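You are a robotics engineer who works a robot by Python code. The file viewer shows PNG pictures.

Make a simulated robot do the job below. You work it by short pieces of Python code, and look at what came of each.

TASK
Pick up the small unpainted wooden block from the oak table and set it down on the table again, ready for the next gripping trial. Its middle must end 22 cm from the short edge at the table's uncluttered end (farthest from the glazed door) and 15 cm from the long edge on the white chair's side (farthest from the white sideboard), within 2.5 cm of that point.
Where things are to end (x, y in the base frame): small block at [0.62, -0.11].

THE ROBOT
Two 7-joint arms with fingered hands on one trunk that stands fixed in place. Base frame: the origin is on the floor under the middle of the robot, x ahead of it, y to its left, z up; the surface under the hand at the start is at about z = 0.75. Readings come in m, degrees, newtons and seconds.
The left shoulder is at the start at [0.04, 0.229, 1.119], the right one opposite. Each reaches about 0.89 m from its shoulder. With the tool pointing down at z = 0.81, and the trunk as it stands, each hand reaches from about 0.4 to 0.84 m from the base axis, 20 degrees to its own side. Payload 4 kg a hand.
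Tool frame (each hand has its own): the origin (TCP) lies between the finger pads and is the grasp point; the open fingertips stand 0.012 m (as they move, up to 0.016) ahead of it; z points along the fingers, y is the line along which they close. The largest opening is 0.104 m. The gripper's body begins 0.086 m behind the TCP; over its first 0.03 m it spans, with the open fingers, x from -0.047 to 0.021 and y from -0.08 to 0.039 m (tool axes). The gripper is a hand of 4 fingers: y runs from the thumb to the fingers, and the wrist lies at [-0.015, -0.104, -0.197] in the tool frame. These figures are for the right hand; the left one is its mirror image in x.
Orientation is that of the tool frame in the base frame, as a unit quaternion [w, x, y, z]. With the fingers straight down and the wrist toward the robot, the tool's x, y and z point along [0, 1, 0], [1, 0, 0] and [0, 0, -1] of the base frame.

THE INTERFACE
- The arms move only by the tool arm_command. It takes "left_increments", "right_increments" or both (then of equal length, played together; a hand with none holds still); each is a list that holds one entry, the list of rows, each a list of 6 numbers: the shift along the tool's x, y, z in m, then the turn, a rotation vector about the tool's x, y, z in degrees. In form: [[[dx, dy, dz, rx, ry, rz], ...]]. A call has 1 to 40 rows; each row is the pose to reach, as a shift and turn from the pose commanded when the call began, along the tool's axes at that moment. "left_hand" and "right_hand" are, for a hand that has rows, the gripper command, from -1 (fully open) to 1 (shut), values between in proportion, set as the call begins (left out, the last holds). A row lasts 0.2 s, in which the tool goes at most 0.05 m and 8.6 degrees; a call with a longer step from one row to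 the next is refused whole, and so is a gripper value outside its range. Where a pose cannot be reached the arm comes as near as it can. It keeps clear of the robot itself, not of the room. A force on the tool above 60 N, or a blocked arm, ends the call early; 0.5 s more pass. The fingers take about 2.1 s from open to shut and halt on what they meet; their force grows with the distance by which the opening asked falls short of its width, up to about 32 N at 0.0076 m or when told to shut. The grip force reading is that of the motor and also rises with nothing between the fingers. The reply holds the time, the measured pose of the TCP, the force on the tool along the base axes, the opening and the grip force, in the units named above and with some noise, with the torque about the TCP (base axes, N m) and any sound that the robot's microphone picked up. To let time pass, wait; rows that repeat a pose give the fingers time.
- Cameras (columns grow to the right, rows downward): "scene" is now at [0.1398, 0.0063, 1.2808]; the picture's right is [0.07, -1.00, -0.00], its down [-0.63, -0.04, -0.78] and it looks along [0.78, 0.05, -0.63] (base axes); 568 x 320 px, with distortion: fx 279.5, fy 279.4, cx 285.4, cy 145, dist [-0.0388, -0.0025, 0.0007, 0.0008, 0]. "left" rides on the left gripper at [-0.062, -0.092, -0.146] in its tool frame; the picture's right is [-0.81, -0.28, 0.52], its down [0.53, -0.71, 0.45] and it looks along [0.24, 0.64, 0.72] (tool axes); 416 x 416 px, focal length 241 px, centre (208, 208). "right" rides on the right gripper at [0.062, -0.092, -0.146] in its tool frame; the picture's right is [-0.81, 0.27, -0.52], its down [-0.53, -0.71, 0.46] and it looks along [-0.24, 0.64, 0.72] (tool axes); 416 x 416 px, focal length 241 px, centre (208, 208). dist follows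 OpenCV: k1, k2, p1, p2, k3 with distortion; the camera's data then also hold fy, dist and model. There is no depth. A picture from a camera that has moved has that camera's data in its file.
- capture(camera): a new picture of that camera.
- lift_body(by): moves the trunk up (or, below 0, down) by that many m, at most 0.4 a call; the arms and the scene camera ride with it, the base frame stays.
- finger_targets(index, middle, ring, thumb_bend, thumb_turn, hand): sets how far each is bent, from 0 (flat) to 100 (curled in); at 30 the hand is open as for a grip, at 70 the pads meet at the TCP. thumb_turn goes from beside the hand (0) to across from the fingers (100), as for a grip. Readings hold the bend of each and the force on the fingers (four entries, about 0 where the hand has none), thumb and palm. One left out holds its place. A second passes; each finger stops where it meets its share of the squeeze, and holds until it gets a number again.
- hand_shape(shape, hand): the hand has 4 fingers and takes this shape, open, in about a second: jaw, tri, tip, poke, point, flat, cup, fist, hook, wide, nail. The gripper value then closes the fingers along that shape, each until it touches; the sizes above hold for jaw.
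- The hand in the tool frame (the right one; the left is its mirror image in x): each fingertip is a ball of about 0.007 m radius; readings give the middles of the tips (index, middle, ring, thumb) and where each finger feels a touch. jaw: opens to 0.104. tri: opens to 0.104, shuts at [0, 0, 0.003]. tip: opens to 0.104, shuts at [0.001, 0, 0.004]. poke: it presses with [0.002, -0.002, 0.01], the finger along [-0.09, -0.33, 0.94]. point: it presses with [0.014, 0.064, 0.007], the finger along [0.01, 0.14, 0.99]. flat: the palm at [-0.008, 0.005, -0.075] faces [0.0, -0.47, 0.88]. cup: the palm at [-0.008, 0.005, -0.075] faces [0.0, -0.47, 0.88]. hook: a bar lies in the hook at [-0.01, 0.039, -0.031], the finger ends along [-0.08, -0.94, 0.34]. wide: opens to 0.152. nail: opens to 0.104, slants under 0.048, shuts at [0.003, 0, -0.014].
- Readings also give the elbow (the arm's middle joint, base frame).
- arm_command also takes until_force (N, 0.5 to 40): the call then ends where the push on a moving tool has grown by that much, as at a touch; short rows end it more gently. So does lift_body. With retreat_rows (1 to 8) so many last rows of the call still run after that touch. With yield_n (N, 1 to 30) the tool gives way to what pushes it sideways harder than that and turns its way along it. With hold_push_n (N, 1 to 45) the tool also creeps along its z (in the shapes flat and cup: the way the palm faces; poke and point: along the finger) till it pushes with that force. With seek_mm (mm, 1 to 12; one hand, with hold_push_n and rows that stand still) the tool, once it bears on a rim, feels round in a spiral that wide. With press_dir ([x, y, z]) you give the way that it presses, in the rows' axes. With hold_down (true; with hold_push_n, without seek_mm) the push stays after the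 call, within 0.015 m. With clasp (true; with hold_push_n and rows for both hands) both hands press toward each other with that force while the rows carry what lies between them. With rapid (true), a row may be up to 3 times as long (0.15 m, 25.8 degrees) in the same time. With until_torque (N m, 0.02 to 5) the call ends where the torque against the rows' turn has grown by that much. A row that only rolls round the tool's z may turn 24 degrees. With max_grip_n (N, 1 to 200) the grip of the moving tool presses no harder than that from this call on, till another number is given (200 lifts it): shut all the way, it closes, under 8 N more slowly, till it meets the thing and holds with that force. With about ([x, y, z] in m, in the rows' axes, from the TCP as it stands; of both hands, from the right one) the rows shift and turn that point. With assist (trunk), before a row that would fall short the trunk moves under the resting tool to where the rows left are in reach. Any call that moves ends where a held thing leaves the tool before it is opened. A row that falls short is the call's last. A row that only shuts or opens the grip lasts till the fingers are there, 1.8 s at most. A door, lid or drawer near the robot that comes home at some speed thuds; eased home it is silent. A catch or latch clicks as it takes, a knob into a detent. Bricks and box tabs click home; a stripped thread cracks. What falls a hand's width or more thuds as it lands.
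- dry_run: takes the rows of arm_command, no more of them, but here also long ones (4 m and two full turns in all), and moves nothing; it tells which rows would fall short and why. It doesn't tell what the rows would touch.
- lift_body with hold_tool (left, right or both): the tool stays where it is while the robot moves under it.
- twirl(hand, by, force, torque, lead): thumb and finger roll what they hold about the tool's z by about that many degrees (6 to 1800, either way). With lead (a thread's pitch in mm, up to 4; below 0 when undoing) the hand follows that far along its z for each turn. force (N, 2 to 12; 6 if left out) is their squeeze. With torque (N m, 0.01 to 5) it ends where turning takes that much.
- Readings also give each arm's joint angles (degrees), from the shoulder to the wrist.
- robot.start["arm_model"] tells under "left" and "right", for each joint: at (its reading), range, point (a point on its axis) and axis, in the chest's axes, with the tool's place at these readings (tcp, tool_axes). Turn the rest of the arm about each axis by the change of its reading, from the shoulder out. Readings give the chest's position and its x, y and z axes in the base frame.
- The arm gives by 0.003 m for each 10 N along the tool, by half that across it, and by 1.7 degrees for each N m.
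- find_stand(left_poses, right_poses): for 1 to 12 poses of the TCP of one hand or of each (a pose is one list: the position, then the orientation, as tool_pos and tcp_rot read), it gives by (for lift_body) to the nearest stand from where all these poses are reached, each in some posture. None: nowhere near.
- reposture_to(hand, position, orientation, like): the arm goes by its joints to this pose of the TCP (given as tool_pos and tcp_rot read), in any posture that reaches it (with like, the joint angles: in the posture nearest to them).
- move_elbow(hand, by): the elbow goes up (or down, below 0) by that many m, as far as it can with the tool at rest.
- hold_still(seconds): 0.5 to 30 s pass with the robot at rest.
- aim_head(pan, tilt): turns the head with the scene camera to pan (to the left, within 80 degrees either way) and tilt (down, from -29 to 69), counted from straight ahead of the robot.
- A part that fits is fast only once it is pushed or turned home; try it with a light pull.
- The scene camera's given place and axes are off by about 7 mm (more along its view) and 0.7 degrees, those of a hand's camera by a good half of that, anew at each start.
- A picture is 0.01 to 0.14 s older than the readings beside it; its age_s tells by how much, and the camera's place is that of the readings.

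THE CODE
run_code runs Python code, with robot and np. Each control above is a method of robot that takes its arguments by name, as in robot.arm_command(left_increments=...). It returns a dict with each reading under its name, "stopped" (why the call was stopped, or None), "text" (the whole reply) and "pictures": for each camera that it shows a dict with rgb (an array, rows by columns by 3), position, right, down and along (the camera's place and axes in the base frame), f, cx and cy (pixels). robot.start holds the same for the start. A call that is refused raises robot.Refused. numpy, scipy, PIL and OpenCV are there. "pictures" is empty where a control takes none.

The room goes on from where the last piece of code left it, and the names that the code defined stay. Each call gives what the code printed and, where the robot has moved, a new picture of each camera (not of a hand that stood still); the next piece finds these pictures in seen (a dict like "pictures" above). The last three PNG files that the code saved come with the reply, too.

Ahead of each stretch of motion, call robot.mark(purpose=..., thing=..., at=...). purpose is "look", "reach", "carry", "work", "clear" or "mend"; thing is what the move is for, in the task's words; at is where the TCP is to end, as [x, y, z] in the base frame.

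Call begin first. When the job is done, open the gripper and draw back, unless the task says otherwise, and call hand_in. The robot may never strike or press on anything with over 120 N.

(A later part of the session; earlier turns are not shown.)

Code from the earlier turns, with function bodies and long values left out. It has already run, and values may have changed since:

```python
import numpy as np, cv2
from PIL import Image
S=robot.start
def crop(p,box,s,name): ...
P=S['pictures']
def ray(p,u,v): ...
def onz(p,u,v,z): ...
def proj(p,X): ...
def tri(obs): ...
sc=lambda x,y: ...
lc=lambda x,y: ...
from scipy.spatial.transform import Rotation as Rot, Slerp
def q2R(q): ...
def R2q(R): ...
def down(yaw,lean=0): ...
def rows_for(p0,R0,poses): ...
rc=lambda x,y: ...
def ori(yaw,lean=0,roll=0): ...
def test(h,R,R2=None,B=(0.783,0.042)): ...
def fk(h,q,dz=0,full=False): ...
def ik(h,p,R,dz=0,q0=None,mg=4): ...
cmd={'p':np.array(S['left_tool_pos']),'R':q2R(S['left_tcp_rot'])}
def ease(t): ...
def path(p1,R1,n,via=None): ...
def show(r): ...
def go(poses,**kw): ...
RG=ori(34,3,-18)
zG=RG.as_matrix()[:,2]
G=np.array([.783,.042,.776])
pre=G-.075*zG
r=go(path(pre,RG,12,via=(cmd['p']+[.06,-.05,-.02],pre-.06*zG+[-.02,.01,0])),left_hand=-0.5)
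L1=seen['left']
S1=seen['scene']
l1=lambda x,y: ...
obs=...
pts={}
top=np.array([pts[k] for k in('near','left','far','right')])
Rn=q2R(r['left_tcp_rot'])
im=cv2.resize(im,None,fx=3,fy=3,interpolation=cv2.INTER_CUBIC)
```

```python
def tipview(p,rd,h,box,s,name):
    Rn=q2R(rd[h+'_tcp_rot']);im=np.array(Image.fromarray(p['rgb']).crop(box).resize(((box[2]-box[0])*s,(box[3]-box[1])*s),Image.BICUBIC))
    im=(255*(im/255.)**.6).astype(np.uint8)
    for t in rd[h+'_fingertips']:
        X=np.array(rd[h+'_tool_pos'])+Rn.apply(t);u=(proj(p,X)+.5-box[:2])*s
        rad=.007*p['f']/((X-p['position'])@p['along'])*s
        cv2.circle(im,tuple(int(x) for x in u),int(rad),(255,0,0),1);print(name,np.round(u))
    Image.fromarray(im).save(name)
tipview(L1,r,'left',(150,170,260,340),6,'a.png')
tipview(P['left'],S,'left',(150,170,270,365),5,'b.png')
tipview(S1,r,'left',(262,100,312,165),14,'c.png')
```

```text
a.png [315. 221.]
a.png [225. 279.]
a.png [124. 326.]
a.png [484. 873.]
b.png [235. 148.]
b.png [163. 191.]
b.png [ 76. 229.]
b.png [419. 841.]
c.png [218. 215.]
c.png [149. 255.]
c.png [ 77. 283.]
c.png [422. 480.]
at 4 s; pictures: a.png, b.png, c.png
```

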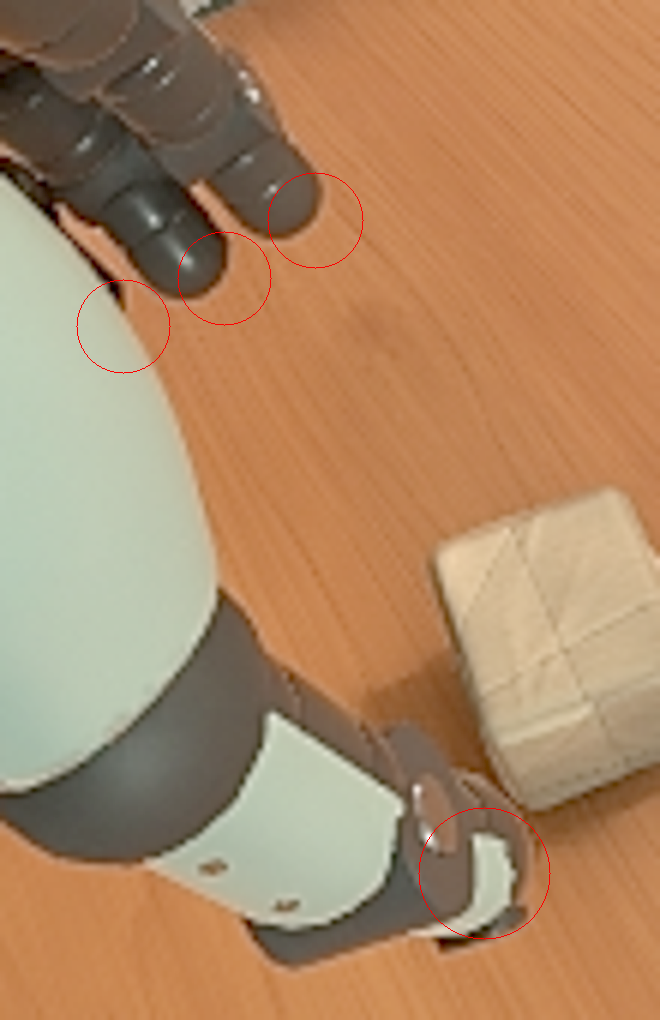

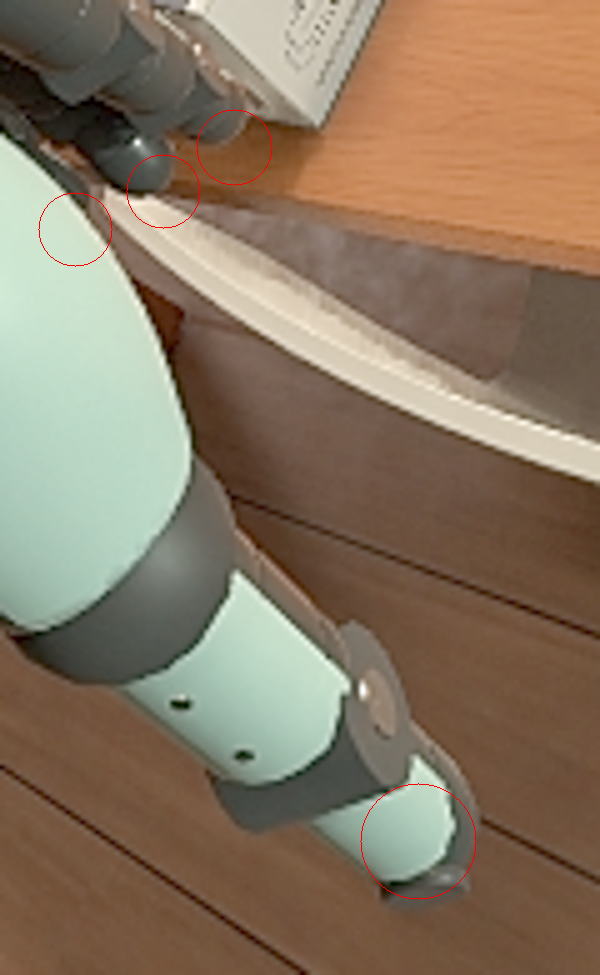

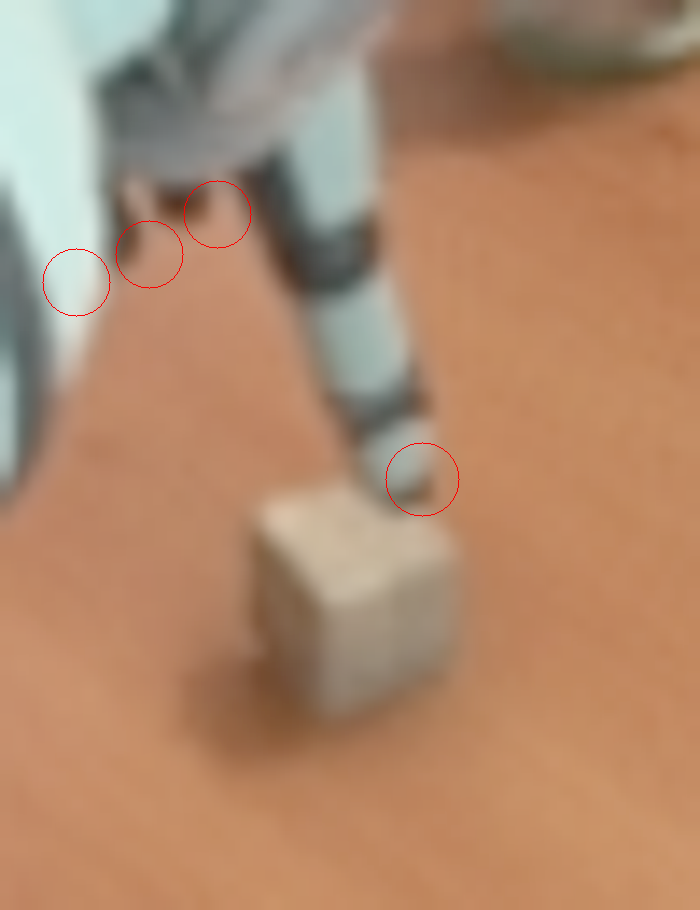

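```python
RG=ori(33,3,-18)
G=np.array([.7805,.043,.775])
robot.mark(purpose='reach',thing='small wooden block',at=G.tolist())
r=go(path(G,RG,7))
```

```text
stopped None
t 5.2
left_tool_pos [0.778, 0.0412, 0.7748]
left_tcp_rot [0.148, 0.472, 0.867, -0.054]
left_wrist_force [-0.5, -0.2, 0.1]
left_gripper_width 0.0774
left_finger_force 0.0
left_finger forces [0.0, 0.0, 0.1, 0.0, 0.1, 0.0]
left_fingertips [[-0.006, 0.0462, 0.0046], [0.0104, 0.0461, 0.0042], [0.0265, 0.0455, 0.0], [0.0003, -0.0462, 0.0028]]
left_joint angles [64.2, 0.3, -58.6, 42.4, 15.2, -61.4, 83.1]
left_elbow [0.3574, 0.2048, 0.9851]
chest position [0.0153, -0.0002, 1.119]
right_tool_pos [0.5476, -0.3014, 0.9463]
at 5 s; pictures: scene, left
```

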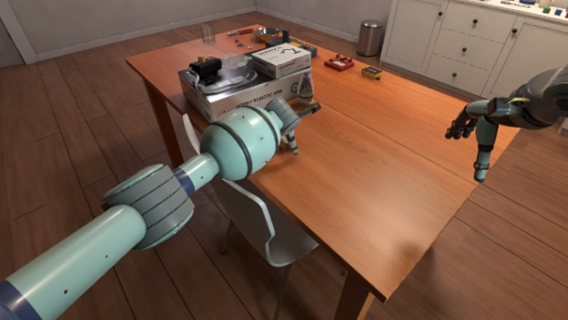

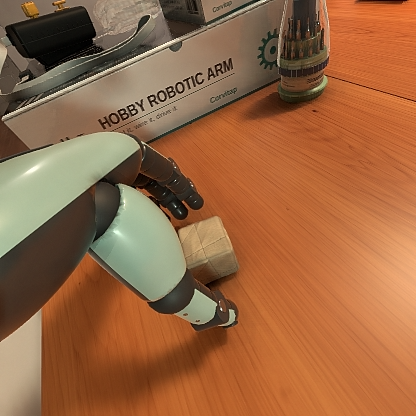

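```python
L2=seen['left']
crop(L2,(165,200,255,295),10,'a.png')
for X in [(0.7581,0.0487,0.786),(0.7864,0.0671,0.786),(0.8045,0.0392,0.786),(0.7761,0.0209,0.786),(0.7786,0.0218,0.752),(0.8045,0.0392,0.752)]:
    print(X,(proj(L2,X)+.5-[165,200])*10)
```

```text
(0.7581, 0.0487, 0.786) [205.90259074 685.1649502 ]
(0.7864, 0.0671, 0.786) [120.26936487 311.86551732]
(0.8045, 0.0392, 0.786) [521.27109968 155.49140435]
(0.7761, 0.0209, 0.786) [661.72896883 508.7598384 ]
(0.7786, 0.0218, 0.752) [738.69612574 696.19919616]
(0.8045, 0.0392, 0.752) [610.2117777  392.16024747]
at 5 s; pictures: a.png
```

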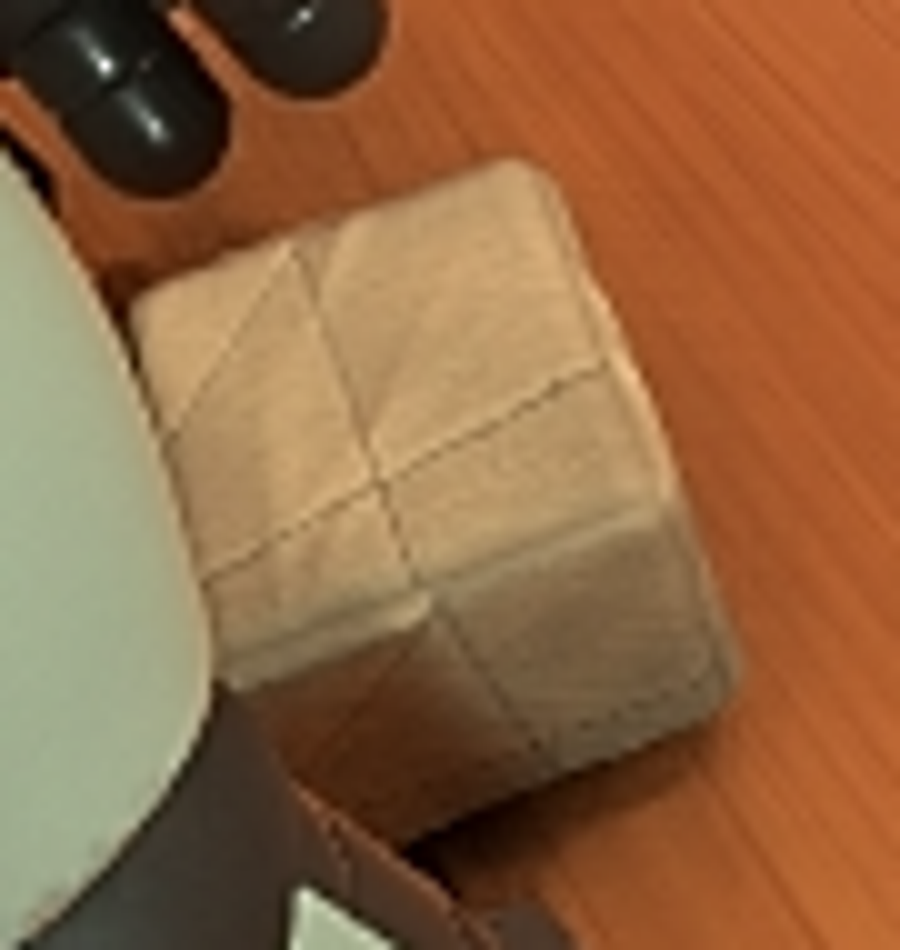

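```python
G2=cmd['p']+[.002,.0015,-.001]
robot.mark(purpose='reach',thing='small wooden block',at=G2.tolist())
r=go([(G2,RG)]*6,left_hand=1.0,max_grip_n=12)
print(r['text'])
```

```text
stopped None
t 6.9
left_tool_pos [0.7801, 0.0435, 0.775]
left_tcp_rot [0.149, 0.473, 0.867, -0.053]
left_wrist_force [0.4, -0.2, -0.1]
left_gripper_width 0.0375
left_finger_force 0.1
left_finger forces [0.2, 0.0, 0.1, 0.0, 0.0, 0.0]
left_fingertips [[-0.0062, 0.0229, 0.0045], [0.0113, 0.0246, 0.0038], [0.0272, 0.0237, 0.0002], [0.0, -0.0289, 0.0029]]
left_joint angles [65.6, 0.6, -62.4, 41.0, 18.3, -60.0, 84.5]
left_elbow [0.3599, 0.2065, 0.9916]
chest position [0.0165, 0.0001, 1.1219]
right_tool_pos [0.5476, -0.3015, 0.9464]
t: 6.9
left_tool_pos: [0.7801, 0.0435, 0.775]
left_tcp_rot: [0.149, 0.473, 0.867, -0.053]
left_wrist_force: [0.4, -0.2, -0.1]
left_mean force: [0.3, 0.02, 0.08]
left_ft_torque: [-0.01, -0.02, 0.0]
left_gripper_width: 0.0375
left_finger_force: 0.1
left_shape: jaw
left_bend: [58.0, 57.0, 57.0, 54.0, 100.0]
left_finger forces: [0.2, 0.0, 0.1, 0.0, 0.0, 0.0]
left_fingertips: [[-0.0062, 0.0229, 0.0045], [0.0113, 0.0246, 0.0038], [0.0272, 0.0237, 0.0002], [0.0, -0.0289, 0.0029]]
left_joint angles: [65.6, 0.6, -62.4, 41.0, 18.3, -60.0, 84.5]
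left_elbow: [0.3599, 0.2065, 0.9916]
right_tool_pos: [0.5476, -0.3015, 0.9464]
right_tcp_rot: [0.0, 0.707, 0.708, -0.002]
right_wrist_force: [-0.2, -0.2, 0.8]
right_mean force: [-0.02, -0.02, 0.39]
right_ft_torque: [-0.01, -0.03, 0.0]
right_gripper_width: 0.1035
right_finger_force: 0.1
right_shape: jaw
right_bend: [30.0, 30.0, 30.0, 30.0, 97.0]
right_finger forces: [0.0, 0.0, 0.0, 0.0, 0.1, 0.0]
right_fingertips: [[0.0053, 0.0582, 0.0027], [-0.011, 0.0598, 0.0042], [-0.0286, 0.0586, -0.0001], [0.0006, -0.0584, 0.0029]]
right_joint angles: [63.5, 62.9, -52.1, 116.7, -122.4, 81.9, -133.4]
right_elbow: [0.2062, -0.5265, 1.0593]
left joints allow a turn about the tool's z of: [50.0, -10.0]
trunk travel left (down, up): [-0.325, 0.182]
chest position: [0.0165, 0.0001, 1.1219]
chest axes: [[0.9999, 0.0, -0.0137], [0.0, 1.0, 0.0], [0.0137, 0.0, 0.9999]]
head pan, tilt: [3.9, 38.2]
at 7 s; pictures: scene, left
```

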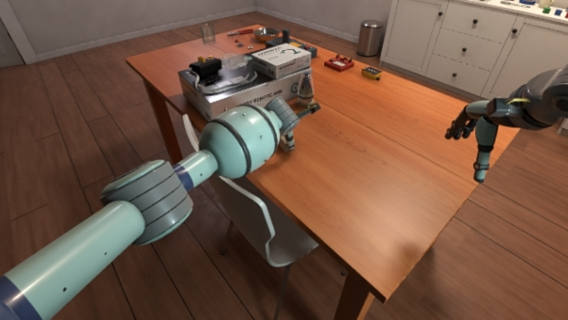

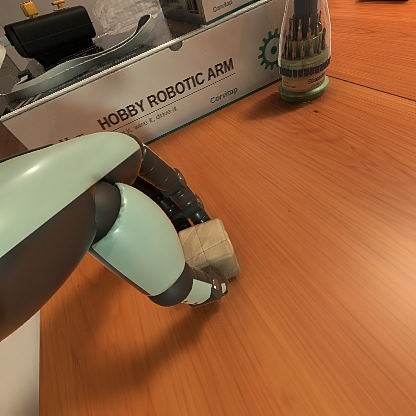

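```python
r=robot.hold_still(seconds=0.5);show(r)
```

```text
stopped None
t 7.5
left_tool_pos [0.7802, 0.0436, 0.7749]
left_tcp_rot [0.149, 0.473, 0.867, -0.053]
left_wrist_force [-0.6, -0.6, 0.7]
left_gripper_width 0.0318
left_finger_force 12.0
left_finger forces [4.6, 2.7, 0.0, 0.1, 7.4, 0.1]
left_fingertips [[-0.0061, 0.0217, 0.0038], [0.0107, 0.0213, 0.004], [0.0268, 0.0162, -0.0002], [-0.0003, -0.0241, 0.003]]
left_joint angles [65.6, 0.6, -62.4, 41.0, 18.3, -60.0, 84.5]
left_elbow [0.3599, 0.2065, 0.9916]
chest position [0.0165, -0.0, 1.1219]
right_tool_pos [0.5476, -0.3015, 0.9464]
at 7 s; pictures: scene, left
```

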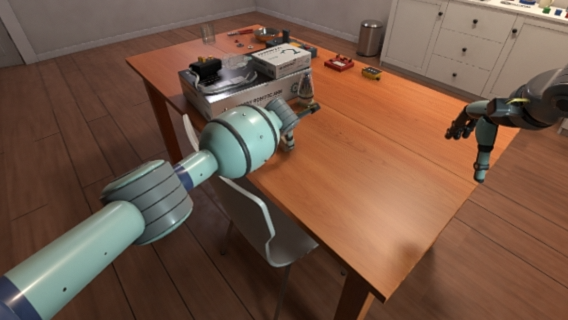

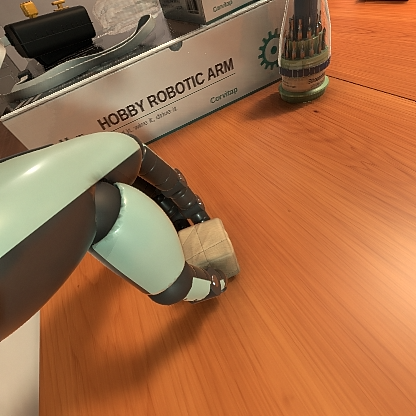

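```python
RP=ori(22,3,-18)
T=np.array([.622,-.111,.775]);H=T+[0,0,.014]
robot.mark(purpose='carry',thing='small wooden block',at=T.tolist())
r=go(path(H,RP,14,via=(cmd['p']+[-.005,-.005,.085],H+[.005,.005,.07])))
print(np.round(fk('left',r['left_joint angles'],full=True),3))
```

```text
stopped None
t 10.8
left_tool_pos [0.6196, -0.1127, 0.7896]
left_tcp_rot [0.143, 0.554, 0.818, -0.066]
left_wrist_force [-0.3, -0.5, 0.2]
left_gripper_width 0.0307
left_finger_force 12.0
left_finger forces [7.0, 4.2, 0.1, 0.1, 11.0, 0.1]
left_fingertips [[-0.0046, 0.0208, 0.0041], [0.0107, 0.0213, 0.004], [0.0268, 0.0156, 0.0], [-0.0003, -0.0241, 0.003]]
left_joint angles [60.2, 0.5, -74.5, 76.8, 15.7, -82.0, 98.9]
left_elbow [0.3428, 0.1998, 0.955]
chest position [0.0151, 0.0, 1.1197]
right_tool_pos [0.5476, -0.3015, 0.9464]
[[ 0.04   0.158  1.119]
 [ 0.04   0.229  1.119]
 [ 0.13   0.23   1.067]
 [ 0.343  0.203  0.955]
 [ 0.402  0.115  0.949]
 [ 0.474 -0.085  0.972]
 [ 0.512 -0.085  0.933]]
at 11 s; pictures: scene, left
```

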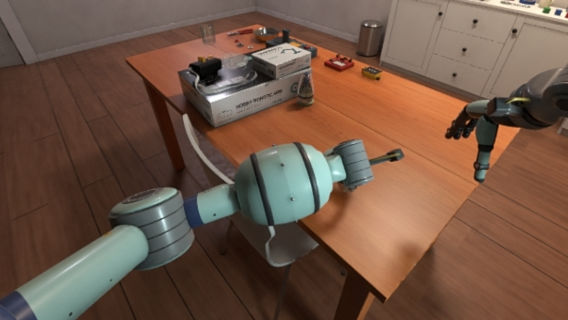

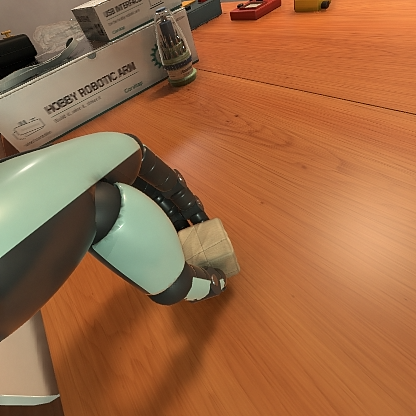

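```python
p0=cmd['p'].copy()
robot.mark(purpose='carry',thing='small wooden block',at=[.621,-.112,.774])
r=go([(p0+[.001*min(1,i/3),.001*min(1,i/3),-d],RP) for i,d in enumerate([.004,.008,.011,.013,.015,.017,.019,.021],1)],until_force=2.5)
```

```text
stopped stopped in row 8 (left hand): the force on the tool changed by as much as was asked; the commanded pose now lies on the row's line, as far along as the tool got
t 12.8
left_tool_pos [0.6221, -0.1109, 0.7746]
left_tcp_rot [0.142, 0.553, 0.818, -0.067]
left_wrist_force [-0.8, 0.5, 0.7]
left_gripper_width 0.0297
left_finger_force 12.4
left_finger forces [6.8, 4.6, 0.1, 0.0, 11.1, 0.0]
left_fingertips [[-0.006, 0.0206, 0.004], [0.0107, 0.0213, 0.004], [0.0268, 0.0156, 0.0], [-0.0003, -0.0241, 0.003]]
left_joint angles [59.0, 0.4, -74.8, 75.3, 14.5, -80.2, 99.1]
left_elbow [0.3413, 0.2037, 0.9461]
chest position [0.0149, 0.0001, 1.1197]
right_tool_pos [0.5475, -0.3024, 0.946]
at 13 s; pictures: scene, left
```

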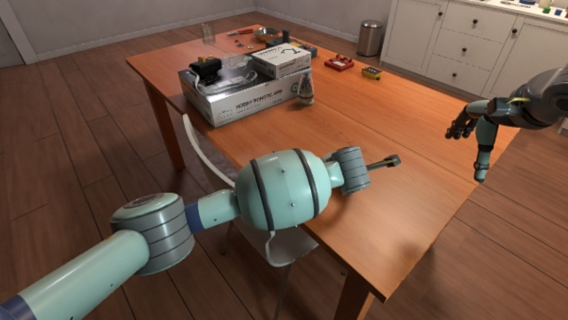

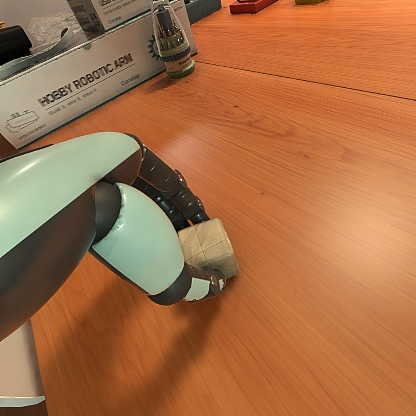

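```python
cmd['p']=np.array(r['left_tool_pos']);cmd['R']=q2R(r['left_tcp_rot'])
E=np.array([.60,.03,.93]);RE=ori(12,0,-8)
robot.mark(purpose='clear',thing='small wooden block',at=E.tolist())
r=go([(cmd['p'],cmd['R'])]*4+path(E,RE,12,via=(cmd['p']+[-.01,.01,.11],E+[0,-.07,-.01])),left_hand=-1.0)
```

```text
stopped None
t 18.3
left_tool_pos [0.6008, 0.03, 0.9305]
left_tcp_rot [0.056, 0.63, 0.773, -0.043]
left_wrist_force [0.2, -0.5, -0.1]
left_gripper_width 0.1013
left_finger_force 0.0
left_finger forces [0.0, 0.0, 0.0, 0.0, 0.0, 0.0]
left_fingertips [[-0.0057, 0.0588, 0.002], [0.0114, 0.059, 0.0029], [0.0264, 0.0597, 0.0012], [0.0, -0.0585, 0.0021]]
left_joint angles [69.8, 20.5, -63.0, 100.8, 36.5, -97.4, 77.1]
left_elbow [0.3573, 0.3234, 1.0221]
chest position [0.0152, -0.0004, 1.1208]
right_tool_pos [0.5476, -0.3024, 0.946]
at 18 s; pictures: scene, left
```

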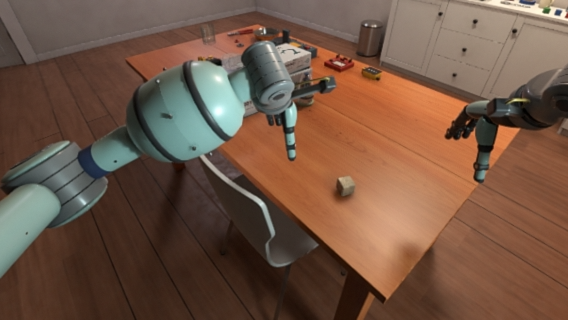

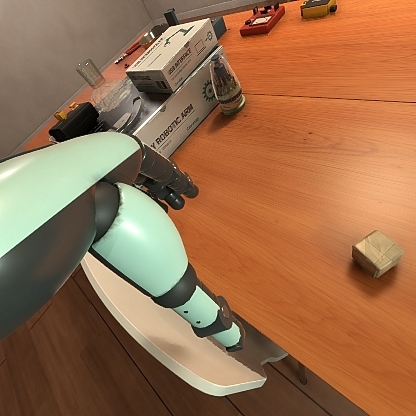

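```python
S3=seen['scene'];L3=seen['left'];R3=robot.capture(camera='right')['pictures']['right']
def centroid(p,X,rad):
    c=proj(p,X);im=p['rgb'].astype(float);hsv=cv2.cvtColor(p['rgb'],cv2.COLOR_RGB2HSV)
    yy,xx=np.mgrid[:im.shape[0],:im.shape[1]]
    m=((xx-c[0])**2+(yy-c[1])**2<rad**2)&(im[...,1]/(im[...,0]+1)>.68)
    return xx[m].mean(),yy[m].mean()
o=[(p,*centroid(p,[.622,-.111,.769],rad)) for p,rad in((S3,16),(L3,36),(R3,36))]
for p,u,v in o: print(round(u,1),round(v,1),np.round(onz(p,u,v,.77),4))
print(tri(o))
B=onz(*o[0],.77)[:2]
e=lambda u,v:onz(S3,u/3-.5,v/3-.5,.752)[:2]
def dist(a,b): d=(b-a)/np.linalg.norm(b-a);w=B-a;return abs(d[0]*w[1]-d[1]*w[0])
print('short edge',dist(e(1160,893),e(1560,388)),'long edge',dist(e(1160,893),e(620,400)))
crop(S3,(200,100,500,320),4,'a.png');crop(R3,(0,0,416,416),2,'b.png')
```

```text
348.7 186.2 [ 0.6203 -0.1168  0.77  ]
379.1 245.6 [ 0.6337 -0.1219  0.77  ]
28.8 177.0 [ 0.618  -0.1092  0.77  ]
(array([ 0.62058555, -0.11532999,  0.77668729]), [array([-0.2, -2. ]), array([0.5, 9.5]), array([ 6.3, -1.5])])
short edge 0.21038628361225142 long edge 0.1475244964851893
at 18 s; pictures: a.png, b.png
```

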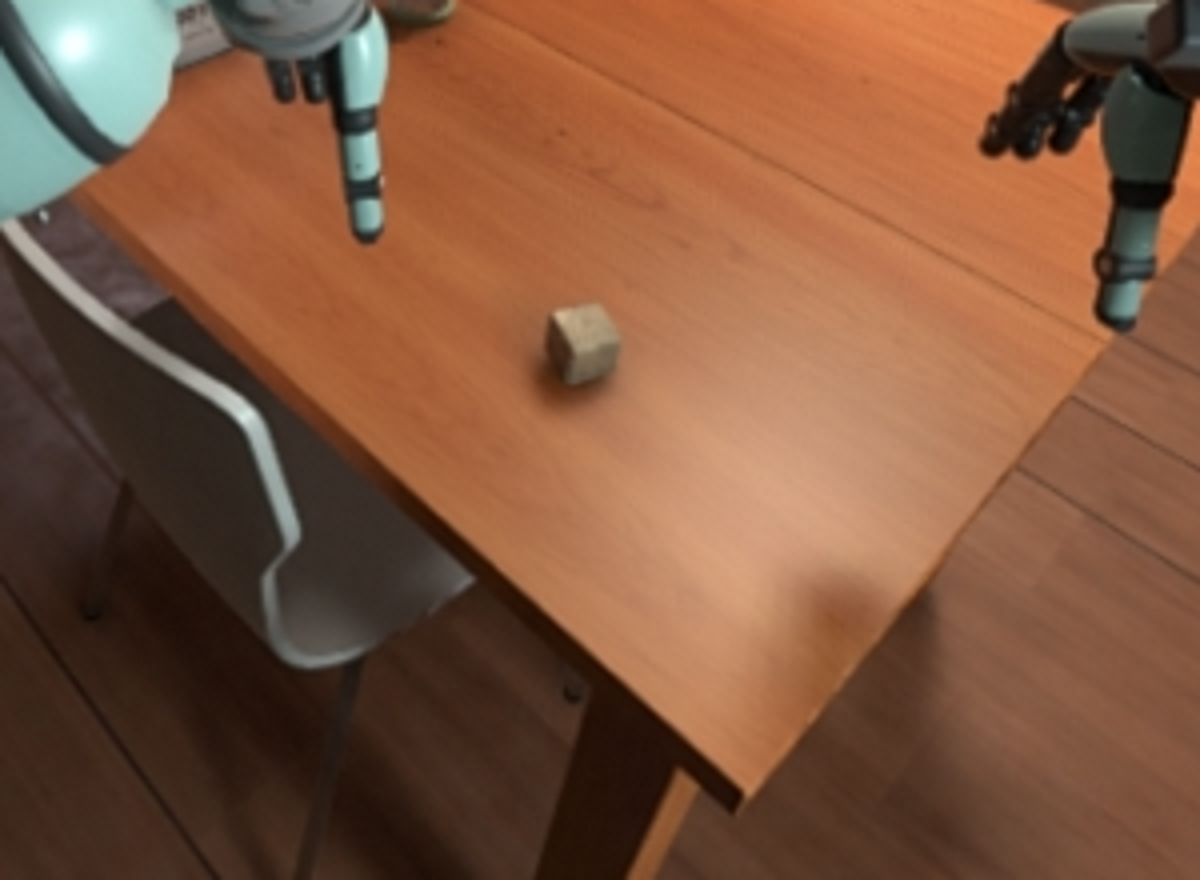

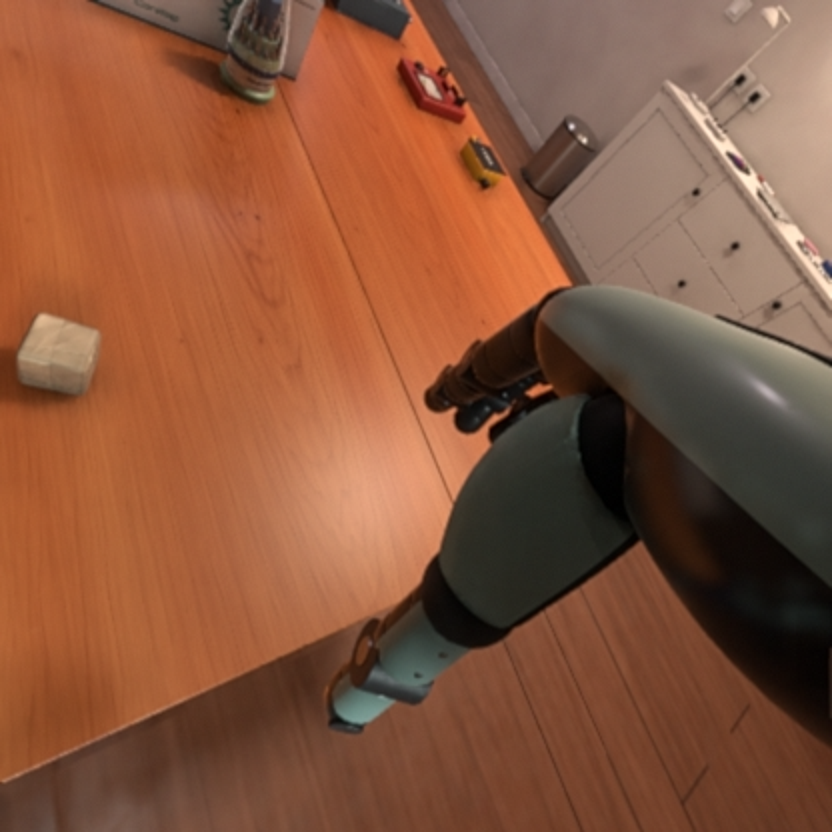

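Request:
hand_in()

```text
Handed in.
```

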